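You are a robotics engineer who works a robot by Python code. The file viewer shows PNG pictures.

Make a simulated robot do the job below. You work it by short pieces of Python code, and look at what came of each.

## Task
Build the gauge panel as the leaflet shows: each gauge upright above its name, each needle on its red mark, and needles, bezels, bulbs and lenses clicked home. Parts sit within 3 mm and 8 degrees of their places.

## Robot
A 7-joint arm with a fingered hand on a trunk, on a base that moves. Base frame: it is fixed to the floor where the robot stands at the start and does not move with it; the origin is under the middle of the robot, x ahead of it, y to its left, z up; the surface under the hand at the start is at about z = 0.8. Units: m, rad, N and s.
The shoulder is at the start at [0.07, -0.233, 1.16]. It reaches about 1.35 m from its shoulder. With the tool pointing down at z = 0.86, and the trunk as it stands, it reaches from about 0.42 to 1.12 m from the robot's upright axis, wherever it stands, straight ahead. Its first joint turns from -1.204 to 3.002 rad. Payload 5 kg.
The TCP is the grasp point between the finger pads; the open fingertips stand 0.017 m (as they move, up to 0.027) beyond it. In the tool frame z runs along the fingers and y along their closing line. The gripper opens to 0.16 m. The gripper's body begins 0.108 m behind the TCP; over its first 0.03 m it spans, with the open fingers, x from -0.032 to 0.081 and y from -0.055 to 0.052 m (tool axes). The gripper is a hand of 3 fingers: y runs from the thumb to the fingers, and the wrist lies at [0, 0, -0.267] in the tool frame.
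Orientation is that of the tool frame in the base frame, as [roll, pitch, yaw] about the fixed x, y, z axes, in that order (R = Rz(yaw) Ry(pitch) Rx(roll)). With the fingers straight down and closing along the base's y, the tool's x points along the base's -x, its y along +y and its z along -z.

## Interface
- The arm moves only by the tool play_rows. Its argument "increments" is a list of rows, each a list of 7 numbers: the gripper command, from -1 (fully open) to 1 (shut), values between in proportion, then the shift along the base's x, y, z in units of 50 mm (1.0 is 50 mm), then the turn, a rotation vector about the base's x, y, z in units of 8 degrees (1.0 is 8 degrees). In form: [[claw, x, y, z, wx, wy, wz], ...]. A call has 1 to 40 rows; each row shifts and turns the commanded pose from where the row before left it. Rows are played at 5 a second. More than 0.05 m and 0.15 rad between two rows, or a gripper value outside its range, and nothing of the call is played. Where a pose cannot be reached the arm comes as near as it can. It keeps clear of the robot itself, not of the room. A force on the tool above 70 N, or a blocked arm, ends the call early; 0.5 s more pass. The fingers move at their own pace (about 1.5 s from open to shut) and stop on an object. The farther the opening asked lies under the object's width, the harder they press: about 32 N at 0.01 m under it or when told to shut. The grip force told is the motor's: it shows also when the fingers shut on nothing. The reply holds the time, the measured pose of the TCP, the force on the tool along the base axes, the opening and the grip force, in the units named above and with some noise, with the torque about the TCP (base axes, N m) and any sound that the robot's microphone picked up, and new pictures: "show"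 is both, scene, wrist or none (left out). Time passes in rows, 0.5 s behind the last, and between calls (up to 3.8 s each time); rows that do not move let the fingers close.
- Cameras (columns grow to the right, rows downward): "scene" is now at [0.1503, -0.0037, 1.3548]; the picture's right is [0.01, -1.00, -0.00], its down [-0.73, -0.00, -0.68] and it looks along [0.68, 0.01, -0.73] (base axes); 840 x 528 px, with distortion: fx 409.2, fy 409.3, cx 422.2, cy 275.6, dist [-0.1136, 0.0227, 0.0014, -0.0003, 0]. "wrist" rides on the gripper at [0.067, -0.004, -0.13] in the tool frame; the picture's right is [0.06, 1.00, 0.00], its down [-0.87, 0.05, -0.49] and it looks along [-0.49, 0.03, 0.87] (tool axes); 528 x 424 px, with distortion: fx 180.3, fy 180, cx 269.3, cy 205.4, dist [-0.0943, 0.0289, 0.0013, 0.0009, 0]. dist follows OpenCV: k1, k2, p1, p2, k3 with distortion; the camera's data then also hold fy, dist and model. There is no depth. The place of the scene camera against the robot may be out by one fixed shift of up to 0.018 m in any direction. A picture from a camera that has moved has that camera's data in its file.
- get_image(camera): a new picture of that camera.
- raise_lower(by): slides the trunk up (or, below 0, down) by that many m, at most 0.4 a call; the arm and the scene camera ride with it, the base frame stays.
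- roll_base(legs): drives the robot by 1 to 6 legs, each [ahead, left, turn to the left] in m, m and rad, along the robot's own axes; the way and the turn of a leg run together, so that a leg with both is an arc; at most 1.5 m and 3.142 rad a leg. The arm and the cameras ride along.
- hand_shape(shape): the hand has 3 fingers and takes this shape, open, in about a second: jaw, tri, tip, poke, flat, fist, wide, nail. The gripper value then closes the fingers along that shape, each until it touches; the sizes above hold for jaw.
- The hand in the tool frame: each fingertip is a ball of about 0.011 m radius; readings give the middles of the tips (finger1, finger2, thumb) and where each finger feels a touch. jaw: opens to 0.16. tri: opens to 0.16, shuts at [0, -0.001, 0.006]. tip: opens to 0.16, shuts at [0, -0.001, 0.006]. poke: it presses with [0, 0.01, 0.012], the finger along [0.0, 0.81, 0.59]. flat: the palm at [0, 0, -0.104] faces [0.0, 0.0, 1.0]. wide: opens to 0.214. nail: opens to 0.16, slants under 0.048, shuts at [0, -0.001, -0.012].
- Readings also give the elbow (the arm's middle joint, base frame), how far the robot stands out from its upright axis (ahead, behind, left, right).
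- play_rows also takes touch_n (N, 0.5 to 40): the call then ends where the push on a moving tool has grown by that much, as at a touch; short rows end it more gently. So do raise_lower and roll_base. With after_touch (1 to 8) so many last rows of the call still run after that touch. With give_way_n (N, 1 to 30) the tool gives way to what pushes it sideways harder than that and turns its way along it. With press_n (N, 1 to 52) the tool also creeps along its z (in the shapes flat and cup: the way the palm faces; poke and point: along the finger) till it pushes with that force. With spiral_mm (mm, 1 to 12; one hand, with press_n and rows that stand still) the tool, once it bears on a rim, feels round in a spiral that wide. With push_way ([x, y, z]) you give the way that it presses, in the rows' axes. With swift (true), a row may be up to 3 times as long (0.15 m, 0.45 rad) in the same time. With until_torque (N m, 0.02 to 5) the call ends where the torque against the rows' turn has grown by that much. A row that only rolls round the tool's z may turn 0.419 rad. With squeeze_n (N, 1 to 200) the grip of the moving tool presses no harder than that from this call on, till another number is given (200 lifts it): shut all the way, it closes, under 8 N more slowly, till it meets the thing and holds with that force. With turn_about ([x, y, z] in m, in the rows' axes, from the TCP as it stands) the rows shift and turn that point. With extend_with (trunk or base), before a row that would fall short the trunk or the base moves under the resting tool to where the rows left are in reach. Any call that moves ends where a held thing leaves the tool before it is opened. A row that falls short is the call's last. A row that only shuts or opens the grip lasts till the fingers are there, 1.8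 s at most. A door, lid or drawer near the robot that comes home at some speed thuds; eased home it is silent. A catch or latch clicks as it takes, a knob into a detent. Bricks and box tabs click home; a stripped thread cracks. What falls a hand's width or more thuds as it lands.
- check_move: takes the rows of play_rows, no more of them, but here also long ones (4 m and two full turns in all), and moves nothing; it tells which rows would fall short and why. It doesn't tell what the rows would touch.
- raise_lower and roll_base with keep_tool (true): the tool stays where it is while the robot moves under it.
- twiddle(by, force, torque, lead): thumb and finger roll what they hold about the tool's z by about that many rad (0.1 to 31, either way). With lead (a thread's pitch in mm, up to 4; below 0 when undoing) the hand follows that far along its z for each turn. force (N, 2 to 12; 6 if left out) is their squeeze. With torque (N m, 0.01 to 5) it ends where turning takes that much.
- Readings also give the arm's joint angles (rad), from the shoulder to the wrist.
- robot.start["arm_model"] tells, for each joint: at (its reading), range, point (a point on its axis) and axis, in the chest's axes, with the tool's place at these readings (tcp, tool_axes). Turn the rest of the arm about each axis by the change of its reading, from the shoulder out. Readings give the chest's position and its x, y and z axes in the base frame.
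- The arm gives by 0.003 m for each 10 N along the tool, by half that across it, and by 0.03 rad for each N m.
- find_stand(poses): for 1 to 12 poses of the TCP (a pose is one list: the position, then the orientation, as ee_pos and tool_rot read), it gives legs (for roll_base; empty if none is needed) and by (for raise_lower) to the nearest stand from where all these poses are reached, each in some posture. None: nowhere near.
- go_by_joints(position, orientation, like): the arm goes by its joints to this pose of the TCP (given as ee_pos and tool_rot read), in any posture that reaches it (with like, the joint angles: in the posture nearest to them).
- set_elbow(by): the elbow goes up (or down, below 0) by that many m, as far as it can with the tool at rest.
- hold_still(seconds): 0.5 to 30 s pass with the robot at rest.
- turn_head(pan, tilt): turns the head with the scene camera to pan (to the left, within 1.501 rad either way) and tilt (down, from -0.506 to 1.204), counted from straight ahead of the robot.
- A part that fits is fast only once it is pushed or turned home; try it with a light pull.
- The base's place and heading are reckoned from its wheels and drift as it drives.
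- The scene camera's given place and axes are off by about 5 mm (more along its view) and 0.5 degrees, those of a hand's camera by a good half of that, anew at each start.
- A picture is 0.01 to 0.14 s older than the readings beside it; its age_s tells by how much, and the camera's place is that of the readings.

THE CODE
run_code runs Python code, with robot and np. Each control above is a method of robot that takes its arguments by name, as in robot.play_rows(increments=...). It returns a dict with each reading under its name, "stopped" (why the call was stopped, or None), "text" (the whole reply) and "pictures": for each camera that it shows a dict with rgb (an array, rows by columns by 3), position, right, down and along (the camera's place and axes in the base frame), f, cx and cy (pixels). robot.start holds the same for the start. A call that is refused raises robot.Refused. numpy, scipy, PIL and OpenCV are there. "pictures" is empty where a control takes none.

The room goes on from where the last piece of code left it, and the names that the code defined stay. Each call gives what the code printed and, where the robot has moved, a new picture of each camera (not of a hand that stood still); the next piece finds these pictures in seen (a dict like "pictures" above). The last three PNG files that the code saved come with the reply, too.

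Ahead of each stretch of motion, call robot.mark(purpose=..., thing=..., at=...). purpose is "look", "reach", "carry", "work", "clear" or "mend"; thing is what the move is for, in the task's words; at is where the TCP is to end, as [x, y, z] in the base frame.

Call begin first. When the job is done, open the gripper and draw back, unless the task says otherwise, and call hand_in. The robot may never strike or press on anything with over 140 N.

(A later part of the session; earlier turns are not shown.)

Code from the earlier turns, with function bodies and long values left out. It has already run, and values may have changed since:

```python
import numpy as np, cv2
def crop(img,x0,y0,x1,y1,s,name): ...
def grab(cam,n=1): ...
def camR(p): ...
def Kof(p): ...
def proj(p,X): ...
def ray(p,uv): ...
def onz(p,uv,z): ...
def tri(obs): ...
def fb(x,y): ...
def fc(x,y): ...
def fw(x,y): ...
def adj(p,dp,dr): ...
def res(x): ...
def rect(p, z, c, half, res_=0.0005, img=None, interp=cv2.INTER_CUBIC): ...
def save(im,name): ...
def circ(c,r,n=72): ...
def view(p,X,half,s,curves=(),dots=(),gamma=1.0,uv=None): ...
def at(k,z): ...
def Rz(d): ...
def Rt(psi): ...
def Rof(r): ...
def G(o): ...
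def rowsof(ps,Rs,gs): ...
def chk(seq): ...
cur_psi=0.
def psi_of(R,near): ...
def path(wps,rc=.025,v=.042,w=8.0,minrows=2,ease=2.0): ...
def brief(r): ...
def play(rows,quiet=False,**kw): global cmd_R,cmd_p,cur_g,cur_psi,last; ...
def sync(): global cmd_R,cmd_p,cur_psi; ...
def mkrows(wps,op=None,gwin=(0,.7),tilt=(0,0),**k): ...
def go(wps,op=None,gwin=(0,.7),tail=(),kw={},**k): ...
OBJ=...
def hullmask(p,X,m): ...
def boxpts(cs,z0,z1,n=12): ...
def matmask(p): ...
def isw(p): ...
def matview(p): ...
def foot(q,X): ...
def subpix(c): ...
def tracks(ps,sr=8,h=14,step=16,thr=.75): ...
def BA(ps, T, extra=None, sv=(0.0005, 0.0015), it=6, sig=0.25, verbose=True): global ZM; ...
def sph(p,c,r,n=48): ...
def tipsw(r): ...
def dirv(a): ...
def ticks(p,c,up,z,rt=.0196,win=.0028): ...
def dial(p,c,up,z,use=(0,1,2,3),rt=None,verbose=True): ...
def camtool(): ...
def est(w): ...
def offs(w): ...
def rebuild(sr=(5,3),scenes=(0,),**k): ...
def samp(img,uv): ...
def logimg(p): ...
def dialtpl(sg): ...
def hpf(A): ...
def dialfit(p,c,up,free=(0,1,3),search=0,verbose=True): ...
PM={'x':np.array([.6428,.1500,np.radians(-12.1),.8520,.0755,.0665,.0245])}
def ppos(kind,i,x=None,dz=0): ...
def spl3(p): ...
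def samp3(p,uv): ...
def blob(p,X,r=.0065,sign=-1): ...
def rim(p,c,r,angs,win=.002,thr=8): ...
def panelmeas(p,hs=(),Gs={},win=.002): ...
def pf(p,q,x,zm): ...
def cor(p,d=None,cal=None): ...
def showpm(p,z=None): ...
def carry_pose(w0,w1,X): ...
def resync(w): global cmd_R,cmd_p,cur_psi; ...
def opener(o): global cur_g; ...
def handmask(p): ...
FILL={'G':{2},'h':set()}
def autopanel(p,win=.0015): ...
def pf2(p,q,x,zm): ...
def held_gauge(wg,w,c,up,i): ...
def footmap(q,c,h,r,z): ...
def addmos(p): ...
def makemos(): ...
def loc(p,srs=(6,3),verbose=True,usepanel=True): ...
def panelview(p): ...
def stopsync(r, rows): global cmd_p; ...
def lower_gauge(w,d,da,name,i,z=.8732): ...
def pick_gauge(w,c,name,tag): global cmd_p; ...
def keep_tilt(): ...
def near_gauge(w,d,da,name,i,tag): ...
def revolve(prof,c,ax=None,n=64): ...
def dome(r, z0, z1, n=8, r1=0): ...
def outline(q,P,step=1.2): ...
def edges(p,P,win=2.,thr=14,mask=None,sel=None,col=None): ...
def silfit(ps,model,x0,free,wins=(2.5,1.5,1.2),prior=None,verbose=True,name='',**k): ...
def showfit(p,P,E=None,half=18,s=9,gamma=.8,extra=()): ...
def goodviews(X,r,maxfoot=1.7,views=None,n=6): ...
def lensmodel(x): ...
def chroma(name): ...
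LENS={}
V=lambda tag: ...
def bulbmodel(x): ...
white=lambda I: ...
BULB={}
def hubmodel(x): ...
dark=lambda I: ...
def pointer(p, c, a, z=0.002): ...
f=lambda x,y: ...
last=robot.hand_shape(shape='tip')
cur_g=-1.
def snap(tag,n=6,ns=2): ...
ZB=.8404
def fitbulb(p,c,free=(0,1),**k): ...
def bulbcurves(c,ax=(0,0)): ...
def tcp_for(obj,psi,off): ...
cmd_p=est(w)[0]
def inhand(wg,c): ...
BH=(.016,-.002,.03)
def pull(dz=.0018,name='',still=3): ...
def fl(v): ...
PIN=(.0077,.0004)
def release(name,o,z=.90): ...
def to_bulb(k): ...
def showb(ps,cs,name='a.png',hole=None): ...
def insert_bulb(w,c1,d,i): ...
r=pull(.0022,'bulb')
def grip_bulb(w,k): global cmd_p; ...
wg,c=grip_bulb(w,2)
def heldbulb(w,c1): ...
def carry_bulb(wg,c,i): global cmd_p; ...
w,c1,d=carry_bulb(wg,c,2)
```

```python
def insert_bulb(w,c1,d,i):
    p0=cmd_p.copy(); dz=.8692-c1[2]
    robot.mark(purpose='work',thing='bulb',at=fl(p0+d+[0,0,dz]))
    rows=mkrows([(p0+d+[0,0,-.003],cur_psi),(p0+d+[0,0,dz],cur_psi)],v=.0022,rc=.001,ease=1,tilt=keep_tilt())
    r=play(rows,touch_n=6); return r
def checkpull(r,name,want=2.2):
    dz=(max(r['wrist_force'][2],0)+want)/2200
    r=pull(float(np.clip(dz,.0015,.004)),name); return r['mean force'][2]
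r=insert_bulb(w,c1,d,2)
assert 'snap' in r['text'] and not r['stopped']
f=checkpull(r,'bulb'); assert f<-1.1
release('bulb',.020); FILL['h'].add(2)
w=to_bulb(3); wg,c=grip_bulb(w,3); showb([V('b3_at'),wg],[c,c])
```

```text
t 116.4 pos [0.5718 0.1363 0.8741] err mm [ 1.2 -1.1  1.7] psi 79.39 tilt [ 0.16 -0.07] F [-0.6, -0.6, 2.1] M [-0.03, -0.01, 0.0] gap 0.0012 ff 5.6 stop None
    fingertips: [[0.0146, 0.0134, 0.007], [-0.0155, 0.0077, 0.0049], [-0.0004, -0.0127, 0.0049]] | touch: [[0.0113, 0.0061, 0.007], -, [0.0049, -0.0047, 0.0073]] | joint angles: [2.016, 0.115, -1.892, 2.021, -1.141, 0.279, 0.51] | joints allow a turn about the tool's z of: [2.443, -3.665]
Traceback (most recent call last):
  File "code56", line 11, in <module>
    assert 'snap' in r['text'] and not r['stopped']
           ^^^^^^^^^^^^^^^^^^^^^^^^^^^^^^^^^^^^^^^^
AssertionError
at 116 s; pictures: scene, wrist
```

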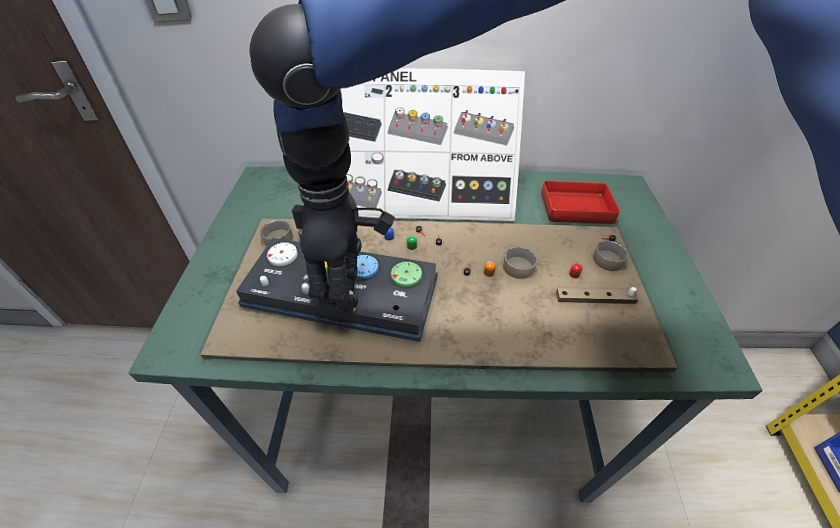

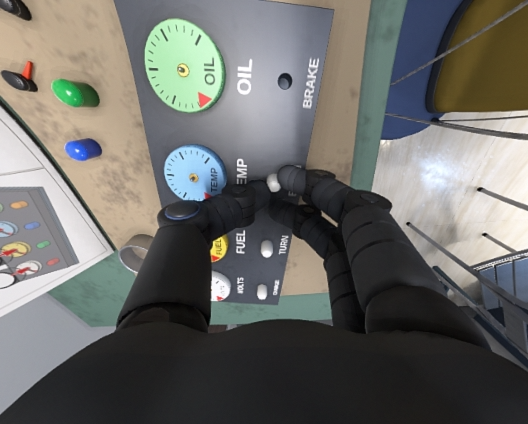

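```python
r=play([[cur_g,0,0,-.0006/.05,0,0,0]]*2,touch_n=5)
assert 'snap' in r['text'] and not r['stopped']
f=checkpull(r,'bulb'); assert f<-1.1
release('bulb',.020); FILL['h'].add(2)
w=to_bulb(3); wg,c=grip_bulb(w,3); showb([V('b3_at'),wg],[c,c])
```

```text
t 116.9 pos [0.5713 0.1367 0.8735] err mm [ 0.7 -0.7  2.3] psi 79.39 tilt [ 0.28 -0.09] F [-1.6, 2.4, 6.0] M [-0.07, 0.09, 0.0] gap 0.0011 ff 6.0 stop None
    fingertips: [[0.0146, 0.0134, 0.007], [-0.0155, 0.0077, 0.0049], [-0.0004, -0.0127, 0.0049]] | touch: [[0.0136, 0.0071, 0.0124], -, [0.0054, -0.0059, 0.0073]] | joint angles: [2.016, 0.117, -1.894, 2.023, -1.141, 0.278, 0.51] | joints allow a turn about the tool's z of: [2.443, -3.665] | heard: snap
t 118.0 pos [0.5721 0.1376 0.8743] err mm [ 1.5  0.2 -0.7] psi 79.39 tilt [ 0.28 -0.09] F [0.2, -0.5, -1.7] M [0.01, 0.01, -0.02] gap 0.0007 ff 6.1 stop None
    mean force: [-0.96, 0.31, -2.43] | fingertips: [[0.0146, 0.0134, 0.007], [-0.0155, 0.0077, 0.0049], [0.0007, -0.012, 0.0049]] | touch: [[0.0114, 0.0052, 0.0086], -, [0.0052, -0.0045, 0.0092]] | joint angles: [2.018, 0.117, -1.89, 2.023, -1.143, 0.279, 0.511] | joints allow a turn about the tool's z of: [2.443, -3.665]
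t 119.4 pos [0.5722 0.1377 0.8748] err mm [ 1.6  0.3 -0.2] psi 79.39 tilt [ 0.16 -0.07] F [0.1, 0.1, -0.4] M [0.0, 0.02, 0.02] gap 0.019 ff 0.0 stop None
    mean force: [-0.49, -0.15, -0.55] | fingertips: [[0.015, 0.0212, 0.0072], [-0.0148, 0.0194, 0.0062], [0.0001, -0.0216, 0.0048]] | joint angles: [2.018, 0.117, -1.89, 2.021, -1.143, 0.281, 0.51] | joints allow a turn about the tool's z of: [2.443, -3.665]
t 123.8 pos [ 0.6076 -0.3471  0.8642] err mm [-1.1 -0.6  0.2] psi 79.39 tilt [ 0.16 -0.07] F [0.1, 0.4, -0.7] M [0.01, 0.02, 0.04] gap 0.0189 ff 0.0 stop None
    fingertips: [[0.015, 0.0212, 0.0072], [-0.0148, 0.0194, 0.0062], [0.0001, -0.0216, 0.0048]] | joint angles: [2.18, 0.969, -2.211, 2.196, -1.281, 0.192, -0.239] | joints allow a turn about the tool's z of: [3.142, -2.793]
loc b3_hover d [-0.95 -0.56  0.03 -0.32 -0.05 -1.18] n mat/text/holes 44 0 0 med res 0.27 sd [0.32 0.17 0.19]
bulb [ 606.9  -354.37  840.4     5.93    4.59    4.13   12.16    5.21   14.66] sd [0.13 0.16] n [37] med px 0.27
t 125.3 pos [ 0.6088 -0.3468  0.8433] err mm [ 0.1 -0.1  0.8] psi 79.39 tilt [ 0.16 -0.07] F [0.2, -0.2, 0.6] M [-0.01, -0.01, 0.0] gap 0.0189 ff 0.1 stop None
    fingertips: [[0.015, 0.0212, 0.0072], [-0.0148, 0.0194, 0.0062], [0.0001, -0.0216, 0.0048]] | joint angles: [2.143, 0.969, -2.217, 2.192, -1.264, 0.157, -0.239] | joints allow a turn about the tool's z of: [3.142, -2.793]
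loc b3_at d [-0.4  -0.96 -0.18  1.8   1.13  0.22] n mat/text/holes 36 0 0 med res 0.31 sd [0.35 0.17 0.19]
offset [0.0078 0.0004 0.0033]
t 126.4 pos [ 0.6088 -0.3468  0.8432] err mm [ 0.1 -0.1  0.7] psi 79.39 tilt [ 0.16 -0.07] F [0.2, -0.4, 0.0] M [0.01, 0.0, -0.02] gap 0.003 ff 6.0 stop None
    mean force: [0.01, 0.06, 0.37] | fingertips: [[0.0148, 0.0129, 0.0073], [-0.0143, 0.0088, 0.006], [-0.0008, -0.0139, 0.0044]] | touch: [[0.0109, 0.0059, 0.0075], -, [0.0051, -0.0048, 0.0063]] | joint angles: [2.143, 0.969, -2.217, 2.192, -1.262, 0.157, -0.241] | joints allow a turn about the tool's z of: [3.142, -2.793]
loc b3_grip d [-0.66 -0.77 -0.38  0.94  1.27 -0.02] n mat/text/holes 32 0 0 med res 0.38 sd [0.38 0.18 0.2 ]
in hand [0.0078 0.0003 0.0029]
at 126 s; pictures: scene, wrist, a.png
```

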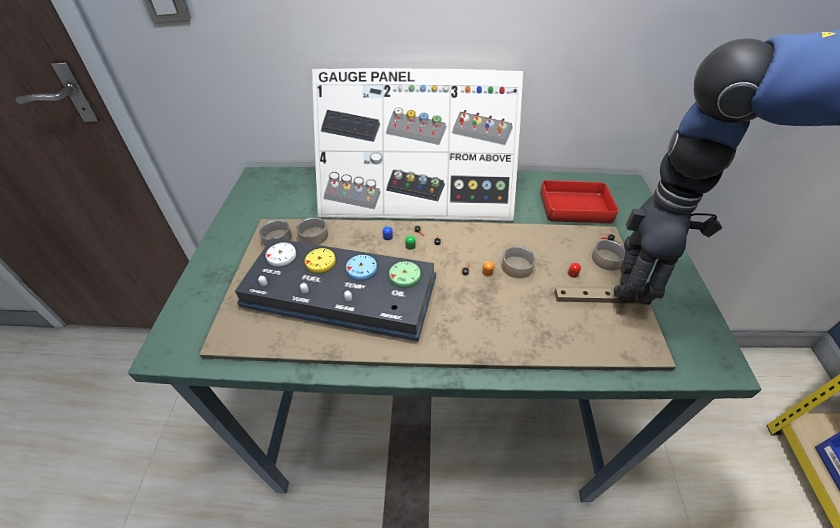

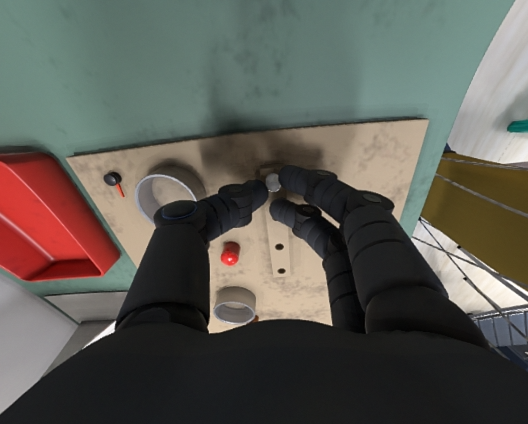

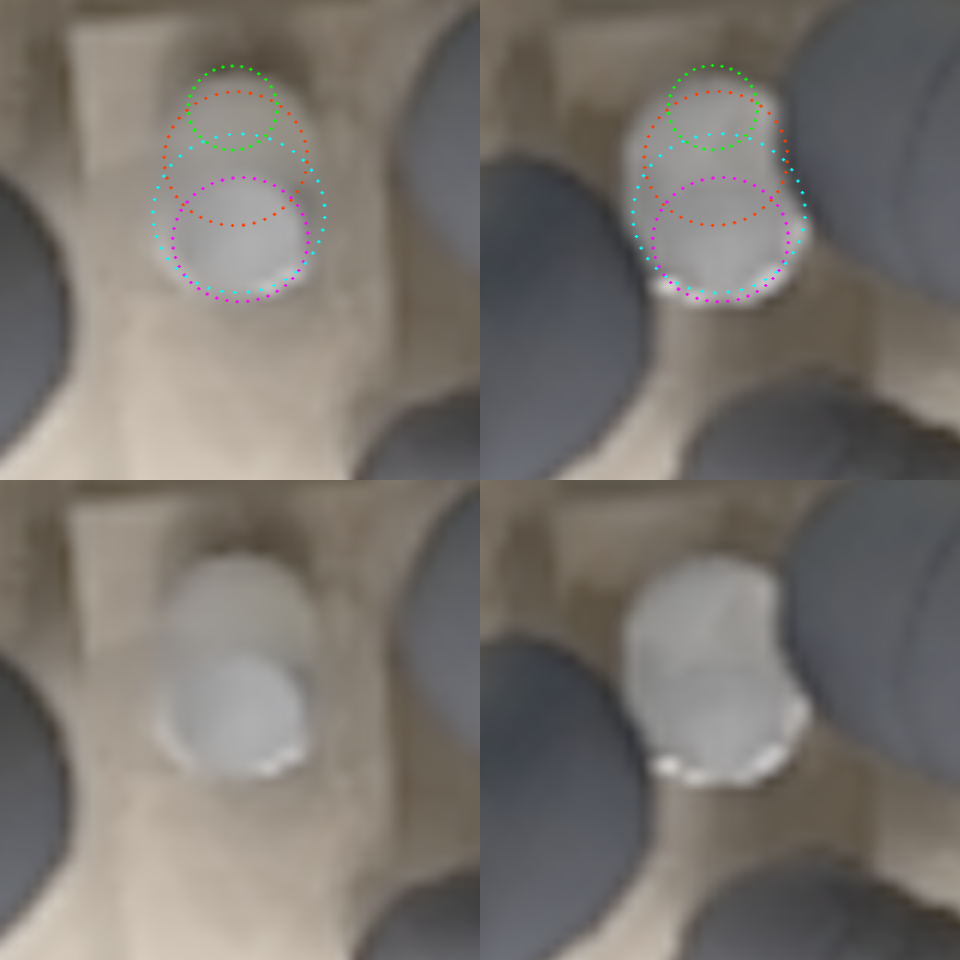

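```python
w,c1,d=carry_bulb(wg,c,3)
```

```text
t 130.9 pos [0.5574 0.0592 0.8912] err mm [ 2.7 -3.6  0.2] psi 79.39 tilt [ 0.16 -0.07] F [0.0, -0.1, -0.2] M [0.01, 0.02, 0.04] gap 0.0012 ff 5.9 stop None
    fingertips: [[0.0148, 0.0129, 0.0073], [-0.0158, 0.0069, 0.0042], [-0.0001, -0.0122, 0.0045]] | touch: [[0.011, 0.006, 0.0072], -, [0.0051, -0.0035, 0.0069]] | joint angles: [2.053, 0.255, -1.899, 2.157, -1.152, 0.274, 0.499] | joints allow a turn about the tool's z of: [2.443, -3.491]
loc b3_over d [ 0.18  0.9   1.18  0.63 -0.82  0.36] n mat/text/holes 109 10 0 med res 0.53 sd [0.06 0.07 0.05]
held [553.95  51.94 888.46] sd [0.19 0.13] n [18] med px 0.15
bulb top [0.5542 0.0523 0.8885] [0.5539 0.0519 0.8885] [0.0082 0.0005 0.003 ] shift [-1.5185  3.4545  0.    ]
at 131 s; pictures: scene, wrist, a.png
```

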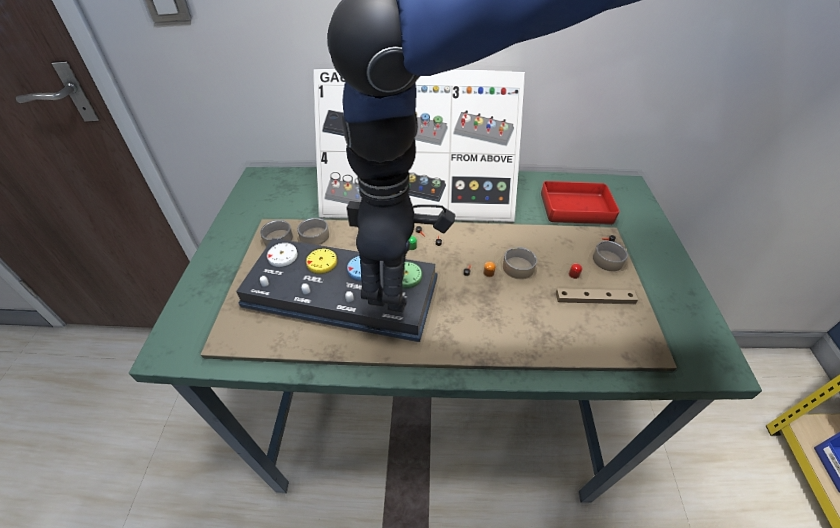

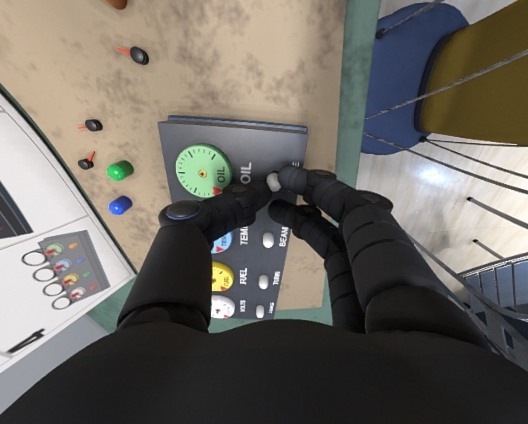

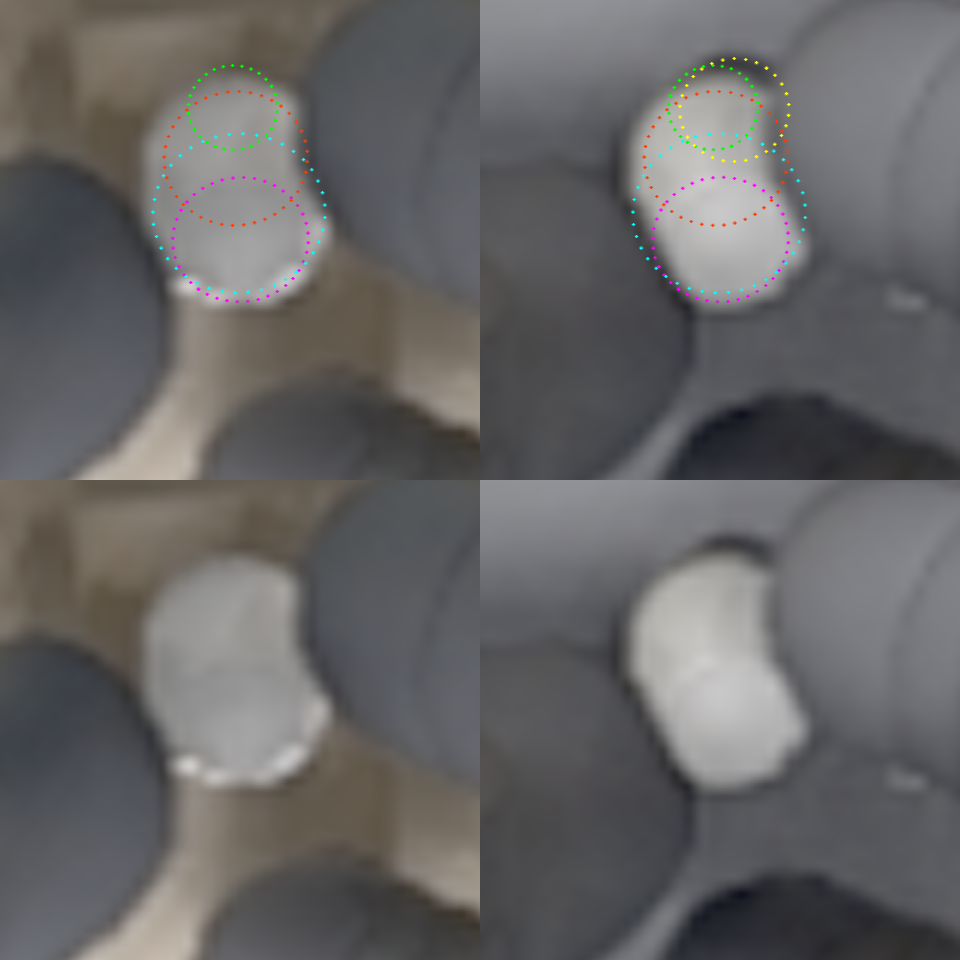

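```python
p0=cmd_p.copy()
go([(p0+d+[0,0,-.002],cur_psi),(p0+d+[0,0,-.004],cur_psi)],v=.003,rc=.001,ease=.5,tilt=keep_tilt())
w,s=snap('b3_near'); w['held']=BH; loc(w); c1,M=carry_pose(wg,w,c); c1=heldbulb(w,c1); d=ppos('h',3)-c1; d[2]=0; print(c1,d*1e3)
assert np.linalg.norm(d)<.002
p0=cmd_p.copy(); dz=.8684-c1[2]
robot.mark(purpose='work',thing='bulb',at=fl(p0+d+[0,0,dz]))
r=play(mkrows([(p0+d+[0,0,-.0015],cur_psi),(p0+d+[0,0,dz],cur_psi)],v=.0022,rc=.0005,ease=1,tilt=keep_tilt()),touch_n=6)
if 'snap' in r['text'] and not r['stopped']: f=checkpull(r,'bulb')
w,s=snap('b3_in'); w['held']=BH; loc(w); print(est(w)[0]); showb([w],[ppos('h',3,dz=.0168)])
```

```text
t 131.8 pos [0.5544 0.0643 0.8874] err mm [ 1.3 -2.   0.4] psi 79.39 tilt [ 0.16 -0.07] F [-1.1, -0.5, 0.8] M [-0.01, 0.05, 0.03] gap 0.0012 ff 5.8 stop None
    fingertips: [[0.0148, 0.0129, 0.0073], [-0.0158, 0.0069, 0.0042], [-0.0001, -0.0122, 0.0045]] | touch: [[0.0108, 0.0058, 0.0071], -, [0.0051, -0.004, 0.0068]] | joint angles: [2.054, 0.243, -1.906, 2.154, -1.141, 0.272, 0.506] | joints allow a turn about the tool's z of: [2.443, -3.491]
loc b3_near d [ 0.81  0.2   0.35  0.96 -0.54 -1.58] n mat/text/holes 112 12 0 med res 0.54 sd [0.05 0.06 0.05]
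held [552.63  55.79 884.85] sd [0.23 0.13] n [18] med px 0.16
[0.5526 0.0558 0.8849] [-0.1983 -0.3889  0.    ]
t 134.4 pos [0.556  0.0652 0.8738] err mm [ 3.1 -0.7  3.3] psi 79.39 tilt [ 0.14 -0.18] F [0.4, -2.9, 0.5] M [-0.04, -0.02, 0.02] gap 0.0011 ff 5.3 stop stopped in row 9: the force on the tool changed by as much as was asked; the commanded pose now lies on the row's line, as far along as the tool got
    fingertips: [[0.0148, 0.0129, 0.0073], [-0.0158, 0.0069, 0.0042], [-0.0006, -0.013, 0.0046]] | touch: [[0.0109, 0.0058, 0.0072], -, [0.0032, -0.0077, 0.0103]] | joint angles: [2.033, 0.237, -1.916, 2.154, -1.138, 0.246, 0.506] | joints allow a turn about the tool's z of: [2.443, -3.491] | heard: snap | stopped in row 9: the force on the tool changed by as much as was asked; the commanded pose now lies on the row's line, as far along as the tool got
loc b3_in d [-0.26 -0.09 -0.07  0.3   1.15 -0.14] n mat/text/holes 110 12 0 med res 0.51 sd [0.05 0.05 0.04]
[0.5547 0.0641 0.8733]
at 134 s; pictures: scene, wrist, a.png
```

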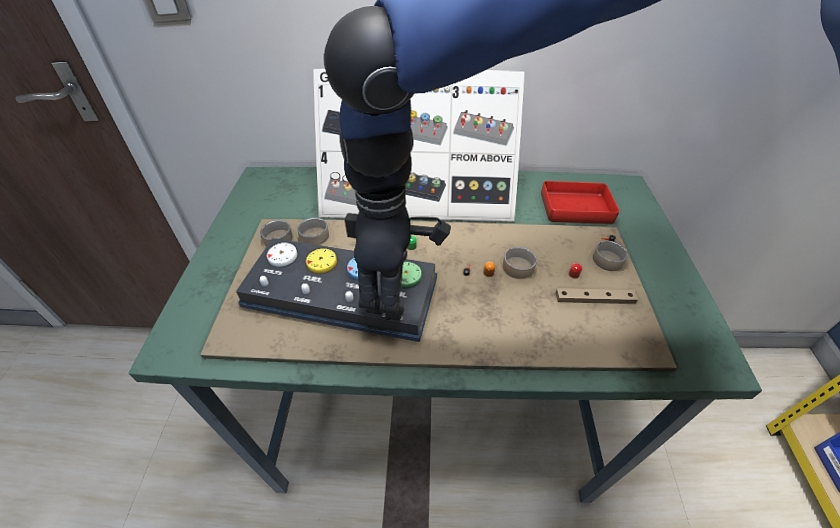

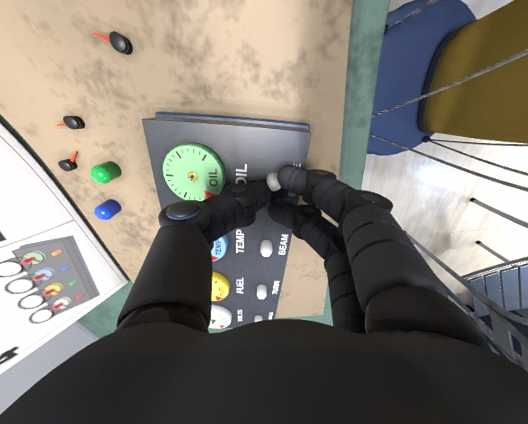

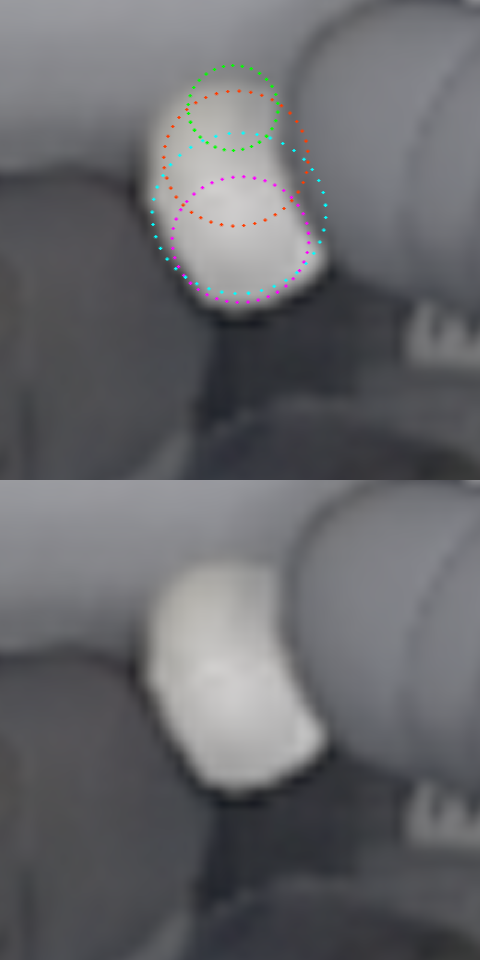

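```python
cmd_p[2]=est(w)[0][2]
f=checkpull(last,'bulb'); assert f<-1.1
release('bulb',.020); FILL['h'].add(3)
LIN=(0.,.003); LS=[.0100,.0241,.0078]
LN={'Lr':'red lens','Lo':'orange lens','Lg':'green lens','Lb':'blue lens'}
def fitlens(w,c,k,free=(0,1),**kw):
    x,E=silfit([w],lensmodel,np.r_[c,LS],free,name=k,**kw); return x[:3],E[0]
def to_lens(k,psi,zup=.915):
    t=tcp_for(LENS[k][:3],psi,LIN)
    robot.mark(purpose='reach',thing=LN[k],at=fl([t[0],t[1],.832]))
    go([((cmd_p[0],cmd_p[1],zup),cur_psi),((t[0],t[1],zup),psi),((t[0],t[1],.862),psi)],op=.028,gwin=(.3,.6),rc=.022,v=.038,ease=2.5,tilt=keep_tilt())
    w,s=snap(k+'_hover'); loc(w); c,E=fitlens(w,LENS[k][:3],k); print(LENS[k][:3],inhand(w,c))
    save(showfit(w,lensmodel(np.r_[c,LS]),E,half=30,s=12),'a.png'); return w,c
w,c=to_lens('Lo',80)
```

```text
t 135.4 pos [0.5559 0.0654 0.8741] err mm [ 3.  -0.5 -0.7] psi 79.39 tilt [ 0.16 -0.07] F [-0.2, -4.4, -1.6] M [-0.03, 0.01, 0.0] gap 0.0009 ff 5.9 stop None
    mean force: [0.07, -3.38, -0.88] | fingertips: [[0.0148, 0.0129, 0.0073], [-0.0158, 0.0069, 0.0042], [-0.0006, -0.013, 0.0046]] | touch: [[0.011, 0.0065, 0.0067], -, [0.0052, -0.0042, 0.008]] | joint angles: [2.033, 0.237, -1.915, 2.154, -1.14, 0.246, 0.506] | joints allow a turn about the tool's z of: [2.443, -3.491]
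Traceback (most recent call last):
  File "code60", line 3, in <module>
    f=checkpull(last,'bulb'); assert f<-1.1
                                     ^^^^^^
AssertionError
at 135 s; pictures: scene, wrist
```

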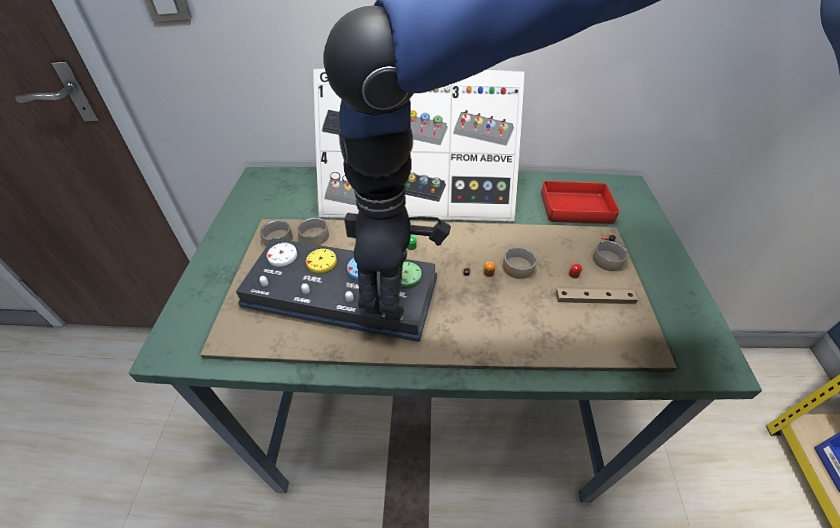

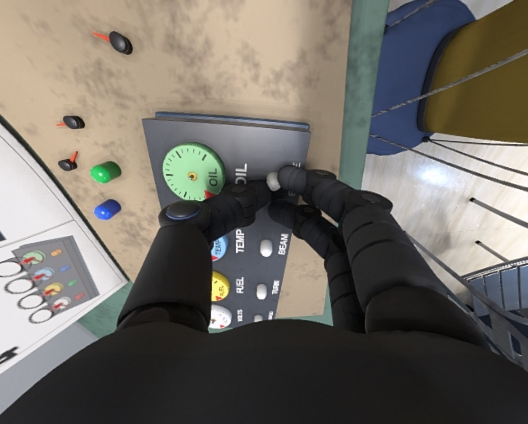

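```python
r=play([[cur_g,0,-.0008/.05,.0008/.05,0,0,0]]+[[cur_g,0,0,0,0,0,0]]*3)
assert r['mean force'][2]<-1.3
release('bulb',.020); FILL['h'].add(3)
LIN=(0.,.003); LS=[.0100,.0241,.0078]
LN={'Lr':'red lens','Lo':'orange lens','Lg':'green lens','Lb':'blue lens'}
def fitlens(w,c,k,free=(0,1),**kw):
    x,E=silfit([w],lensmodel,np.r_[c,LS],free,name=k,**kw); return x[:3],E[0]
def to_lens(k,psi,zup=.915):
    t=tcp_for(LENS[k][:3],psi,LIN)
    robot.mark(purpose='reach',thing=LN[k],at=fl([t[0],t[1],.832]))
    go([((cmd_p[0],cmd_p[1],zup),cur_psi),((t[0],t[1],zup),psi),((t[0],t[1],.862),psi)],op=.028,gwin=(.3,.6),rc=.022,v=.038,ease=2.5,tilt=keep_tilt())
    w,s=snap(k+'_hover'); loc(w); c,E=fitlens(w,LENS[k][:3],k); print(LENS[k][:3],inhand(w,c))
    save(showfit(w,lensmodel(np.r_[c,LS]),E,half=30,s=12),'a.png'); return w,c
w,c=to_lens('Lo',80)
```

```text
t 136.3 pos [0.5554 0.064  0.8731] err mm [ 2.5 -1.1 -2.5] psi 79.39 tilt [ 0.14 -0.18] F [0.8, -3.4, -2.6] M [-0.02, -0.04, 0.03] gap 0.0009 ff 6.2 stop None
    mean force: [0.31, -2.13, -2.51] | fingertips: [[0.0148, 0.0129, 0.0073], [-0.0158, 0.0069, 0.0042], [-0.0006, -0.013, 0.0046]] | touch: [[0.0109, 0.0065, 0.0081], -, [0.0054, -0.005, 0.0082]] | joint angles: [2.033, 0.239, -1.915, 2.154, -1.138, 0.246, 0.506] | joints allow a turn about the tool's z of: [2.443, -3.491]
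t 137.8 pos [0.5557 0.0648 0.8753] err mm [ 2.8 -0.3 -0.3] psi 79.39 tilt [ 0.16 -0.07] F [0.3, 0.6, 0.5] M [-0.01, 0.0, 0.0] gap 0.0181 ff 0.1 stop None
    mean force: [0.0, -0.41, -0.47] | fingertips: [[0.0149, 0.0204, 0.0071], [-0.0151, 0.0202, 0.007], [0.0002, -0.0214, 0.0041]] | joint angles: [2.035, 0.239, -1.913, 2.154, -1.14, 0.248, 0.508] | joints allow a turn about the tool's z of: [2.443, -3.491]
t 140.4 pos [ 0.6713 -0.1108  0.8614] err mm [-0.6 -1.8 -0.6] psi 79.39 tilt [ 0.16 -0.07] F [0.0, -0.7, 0.2] M [0.03, 0.01, 0.0] gap 0.0267 ff 0.0 stop None
    fingertips: [[0.0148, 0.0259, 0.0074], [-0.0155, 0.0235, 0.0058], [0.001, -0.0258, 0.0053]] | joint angles: [2.054, 0.517, -2.08, 2.042, -1.157, 0.25, 0.086] | joints allow a turn about the tool's z of: [2.967, -3.142]
loc Lo_hover d [ 0.31  1.11 -0.5   0.84 -0.33 -0.07] n mat/text/holes 161 0 0 med res 0.45 sd [0.05 0.06 0.04]
Lo [ 669.57 -108.71  812.79   10.     24.1     7.8 ] sd [0.09 0.15] n [46] med px 0.26
[ 0.669  -0.1085  0.8128] [-0.0005  0.0029  0.0495]
at 140 s; pictures: scene, wrist, a.png
```

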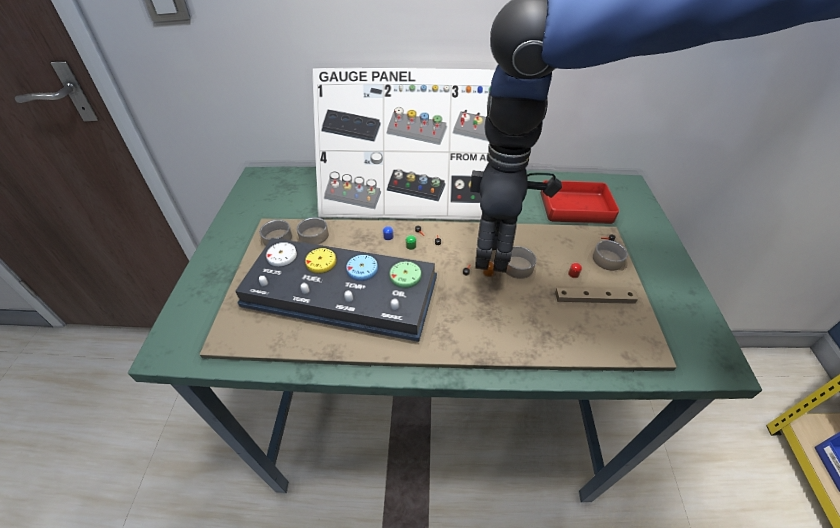

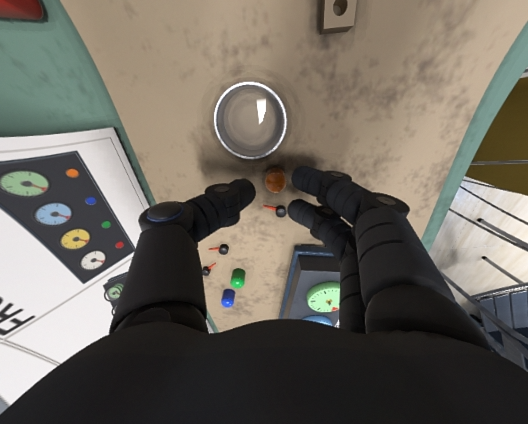

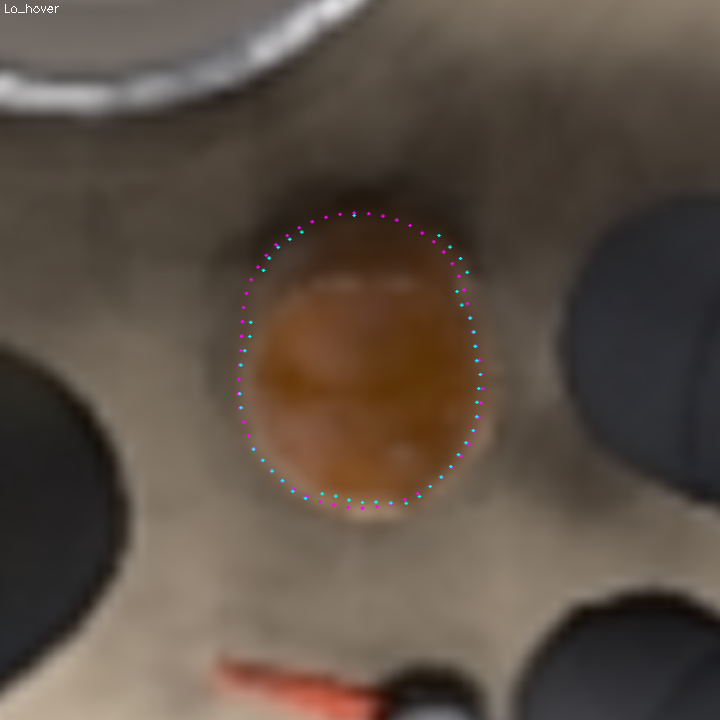

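```python
def grip_lens(w,c,k):
    global cmd_p
    c=(c+LENS[k][:3])/2
    cmd_p=est(w)[0]; tgt=tcp_for(np.r_[c[:2],.8328],cur_psi,LIN)
    go([(tgt+[0,0,.018],cur_psi),(tgt,cur_psi)],v=.010,rc=.004,tilt=keep_tilt())
    r=play([[1,0,0,0,0,0,0]],squeeze_n=8)
    wg,s=snap(k+'_grip'); loc(wg); print('in hand',inhand(wg,c)); return wg,c
wg,c=grip_lens(w,c,'Lo')
def lenscurves(c): return [circ(c,.01,40),circ(c+[0,0,.0163],.01,40),circ(c+[0,0,.0235],.004,20)]
save(np.hstack([view(cor(wg),c+[0,0,.012],26,12,lenscurves(c),gamma=.5),view(cor(wg),c+[0,0,.012],26,12,gamma=.5)]),'a.png')
```

```text
t 141.7 pos [ 0.6711 -0.109   0.8319] err mm [-1.1  0.1 -0.9] psi 79.39 tilt [ 0.16 -0.07] F [-0.2, 0.4, 0.3] M [0.0, 0.01, 0.01] gap 0.0267 ff 0.1 stop None
    fingertips: [[0.0148, 0.0259, 0.0074], [-0.0155, 0.0235, 0.0058], [0.001, -0.0258, 0.0053]] | joint angles: [2.011, 0.513, -2.091, 2.039, -1.143, 0.206, 0.086] | joints allow a turn about the tool's z of: [2.967, -3.142]
t 143.1 pos [ 0.6711 -0.109   0.8318] err mm [-1.1  0.1 -1. ] psi 79.39 tilt [ 0.16 -0.07] F [-0.1, 0.0, -0.2] M [0.05, 0.02, -0.02] gap 0.0076 ff 8.3 stop None
    mean force: [-0.02, -0.11, 0.19] | fingertips: [[0.0152, 0.0146, 0.0065], [-0.015, 0.0159, 0.0065], [0.0004, -0.0146, 0.005]] | touch: [[0.0081, 0.009, 0.0057], [-0.0082, 0.011, 0.0058], [-0.0018, -0.0051, 0.0054]] | joint angles: [2.011, 0.513, -2.091, 2.039, -1.143, 0.204, 0.086] | joints allow a turn about the tool's z of: [2.967, -3.142]
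loc Lo_grip d [ 0.64  0.15  0.62 -0.64 -1.12 -1.27] n mat/text/holes 152 0 0 med res 0.47 sd [0.03 0.04 0.04]
in hand [-0.0001  0.0028  0.0196]
at 143 s; pictures: scene, wrist, a.png
```

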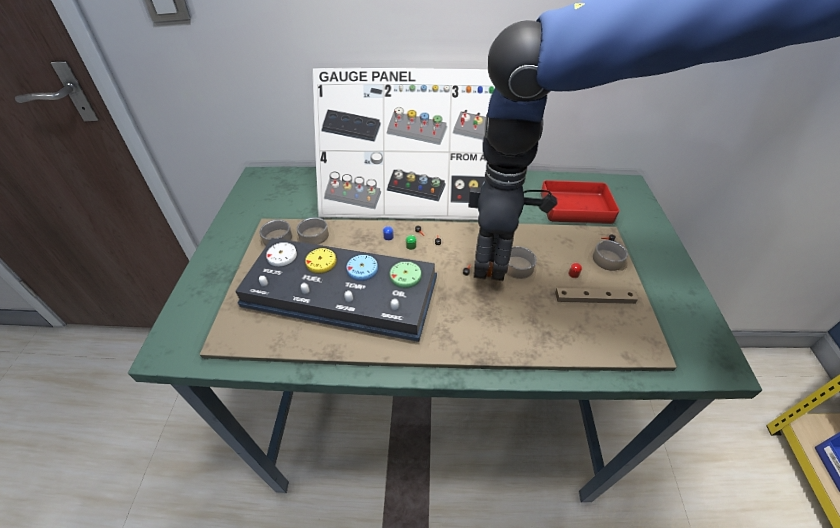

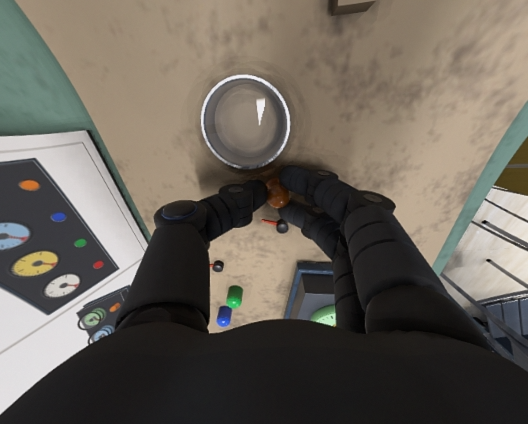

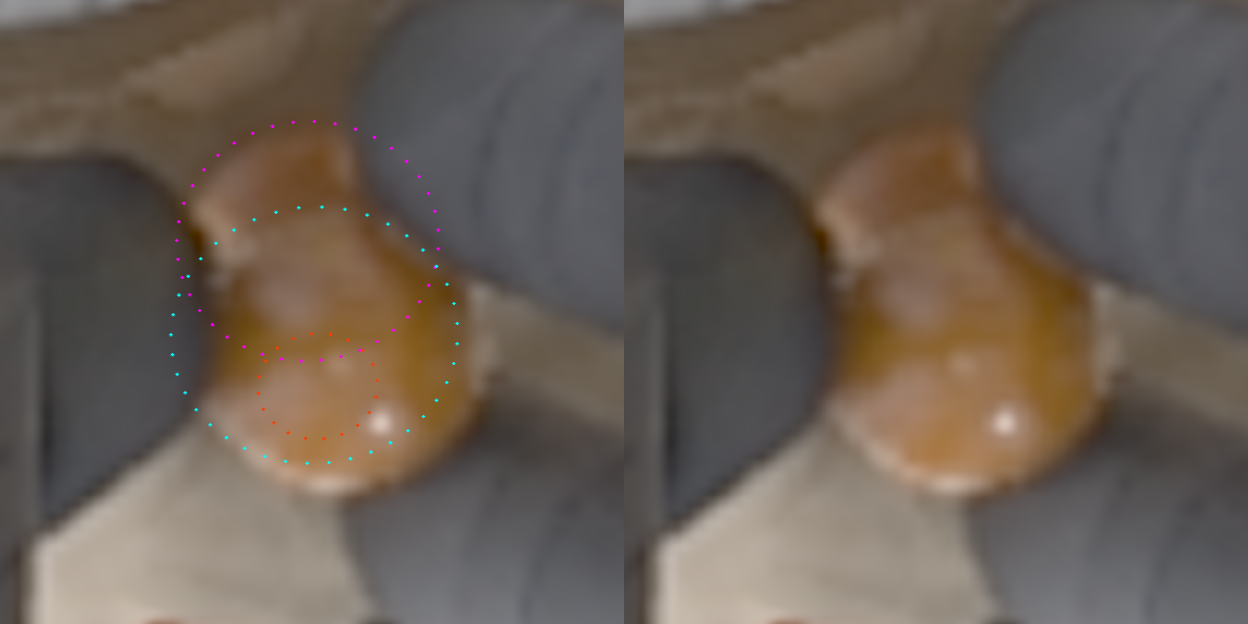

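```python
LH=(.016,-.005,.021)
def tipmask(p,r=.0112):
    q=cor(p); P_,R_=est(p); m=np.ones(p['rgb'].shape[:2],np.uint8)
    for t in np.array(p['r']['fingertips']):
        for u in np.linspace(0,1,5): hullmask(q,sph(q,P_+R_@(t+u*np.array([0,np.sign(t[1])*.015,-.015])),r,24),m)
    return m
def heldlens(w,c1,k):
    x,E=silfit([w],lensmodel,np.r_[c1,LS],(0,1),name='held '+k,masks=[tipmask(w)],thr=10,wins=(2.5,1.6,1.3)); return x[:3],E[0]
def carry_lens(wg,c,k,i,psi=105):
    cg,E0=heldlens(wg,c,k); ih=inhand(wg,cg); print('in hand',ih)
    t=tcp_for(ppos('h',i),psi,ih); zh=.8750+ih[2]
    robot.mark(purpose='carry',thing=LN[k],at=fl([t[0],t[1],.874]))
    go([((cmd_p[0],cmd_p[1],.925),cur_psi),((t[0],t[1],.925),psi),((t[0],t[1],zh),psi)],rc=[.03,.018],v=.038,ease=2.5,tilt=keep_tilt())
    w,s=snap(k+'_over'); w['held']=LH; loc(w)
    c1,M=carry_pose(wg,w,cg); c2,E=heldlens(w,c1,k); d=ppos('h',i)-c2; d[2]=0; print('lens foot',c1,c2,inhand(w,c2),'shift',d*1e3)
    save(np.hstack([showfit(wg,lensmodel(np.r_[cg,LS]),E0,26,12,.5),showfit(w,lensmodel(np.r_[c2,LS]),E,26,12,.5,extra=bulbcurves(ppos('h',i,dz=.0168)))]),'a.png'); OBJ.pop(k,None)
    return w,c2,d,cg
w,c2,d,cg=carry_lens(wg,c,'Lo',3)
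```

```text
held Lo [ 668.3  -108.03  812.79   10.     24.1     7.8 ] sd [0.09 0.12] n [28] med px 0.10
in hand [-0.0005  0.0038  0.0196]
t 145.8 pos [0.5572 0.0555 0.8956] err mm [ 1.  -0.4  1. ] psi 104.71 tilt [ 0.14 -0.3 ] F [-0.3, -0.3, 0.9] M [-0.03, -0.01, 0.0] gap 0.007 ff 8.1 stop None
    fingertips: [[0.0149, 0.0145, 0.0054], [-0.015, 0.0162, 0.007], [0.0004, -0.0146, 0.005]] | touch: [[0.0079, 0.009, 0.0055], [-0.008, 0.0113, 0.006], [0.0001, -0.0058, 0.0049]] | joint angles: [2.077, 0.258, -1.918, 2.162, -1.129, 0.284, 0.058] | joints allow a turn about the tool's z of: [2.967, -3.142]
loc Lo_over d [-1.26 -1.48 -0.43  1.98 -0.24  0.37] n mat/text/holes 151 9 0 med res 0.53 sd [0.06 0.06 0.03]
held Lo [552.45  53.76 875.31  10.    24.1    7.8 ] sd [0.12 0.11] n [26] med px 0.18
lens foot [0.5529 0.0546 0.8753] [0.5525 0.0538 0.8753] [0.0003 0.0045 0.0196] shift [-0.0226  1.641   0.    ]
at 146 s; pictures: scene, wrist, a.png
```

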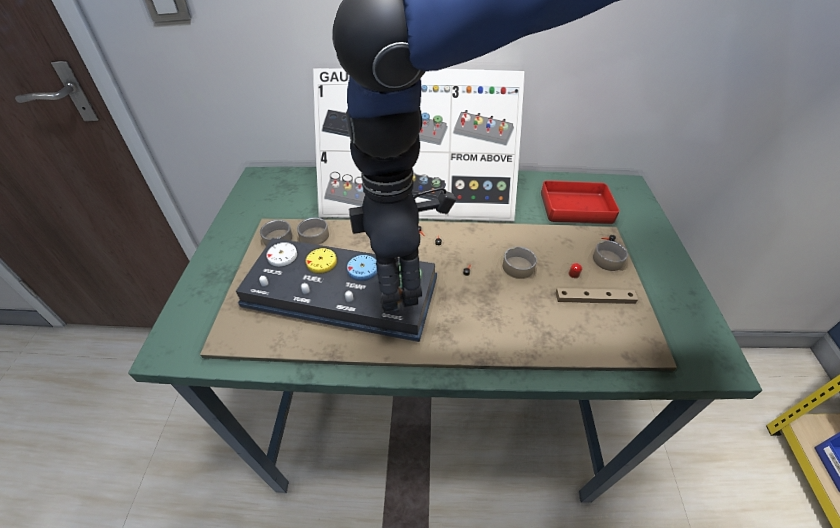

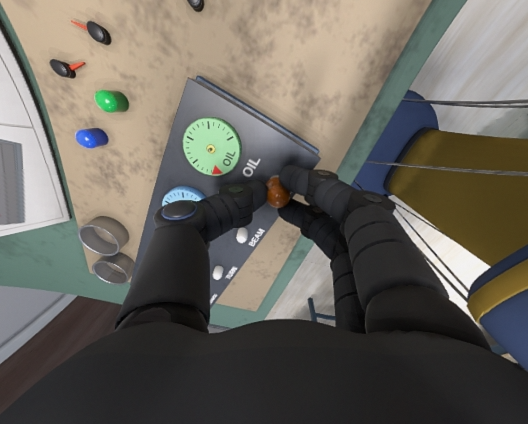

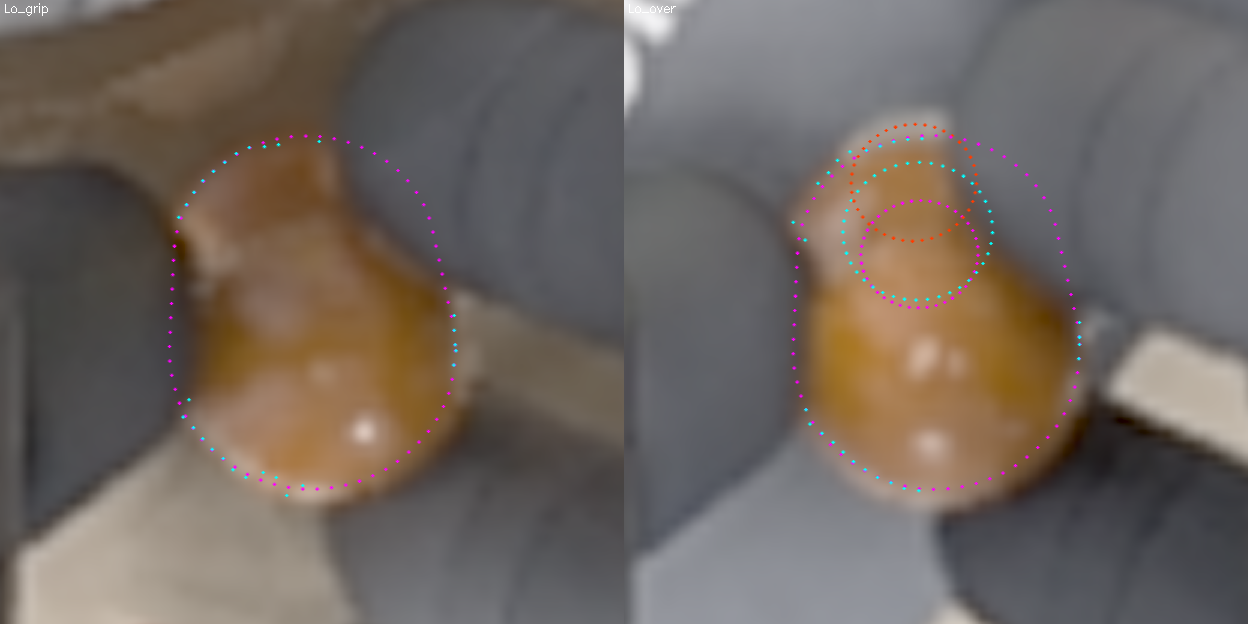

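```python
def insert_lens(w,cf,d,k,over=.0022):
    p0=cmd_p.copy(); dz=PM['x'][3]-over-cf[2]
    robot.mark(purpose='work',thing=LN[k],at=fl(p0+d+[0,0,dz]))
    rows=mkrows([(p0+d+[0,0,-.002],cur_psi),(p0+d+[0,0,dz],cur_psi)],v=.0025,rc=.001,ease=1.2,tilt=keep_tilt())
    return play(rows,touch_n=7)
d=np.array([-.0003,.0012,0])
r=insert_lens(w,c2,d,'Lo')
w,s=snap('Lo_in'); w['held']=LH; loc(w); c1,M=carry_pose(wg,w,cg); print(est(w)[0],c1,ppos('h',3))
c=ppos('h',3); save(np.hstack([view(cor(w),c+[0,0,.012],26,12,lenscurves(c),gamma=.5),view(cor(w),c+[0,0,.012],26,12,gamma=.5)]),'a.png')
```

```text
t 148.2 pos [0.5579 0.0569 0.8738] err mm [ 2.  -0.2  2.5] psi 104.54 tilt [ 0.08 -0.31] F [0.5, -1.0, 2.9] M [0.01, 0.08, -0.02] gap 0.0081 ff 8.2 stop None
    fingertips: [[0.0149, 0.0145, 0.0054], [-0.0159, 0.0152, 0.0056], [0.0004, -0.0146, 0.005]] | touch: [[0.0088, 0.0087, 0.0061], [-0.0083, 0.0109, 0.0059], [-0.0001, -0.0054, 0.0043]] | joint angles: [2.051, 0.246, -1.939, 2.159, -1.115, 0.248, 0.059] | joints allow a turn about the tool's z of: [2.967, -3.142] | heard: snap
loc Lo_in d [-0.63 -0.03 -0.41  1.59 -0.03 -1.16] n mat/text/holes 135 6 0 med res 0.51 sd [0.05 0.05 0.03]
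[0.5567 0.0572 0.8734] [0.553  0.0568 0.8538] [0.5524 0.0554 0.8542]
at 148 s; pictures: scene, wrist, a.png
```

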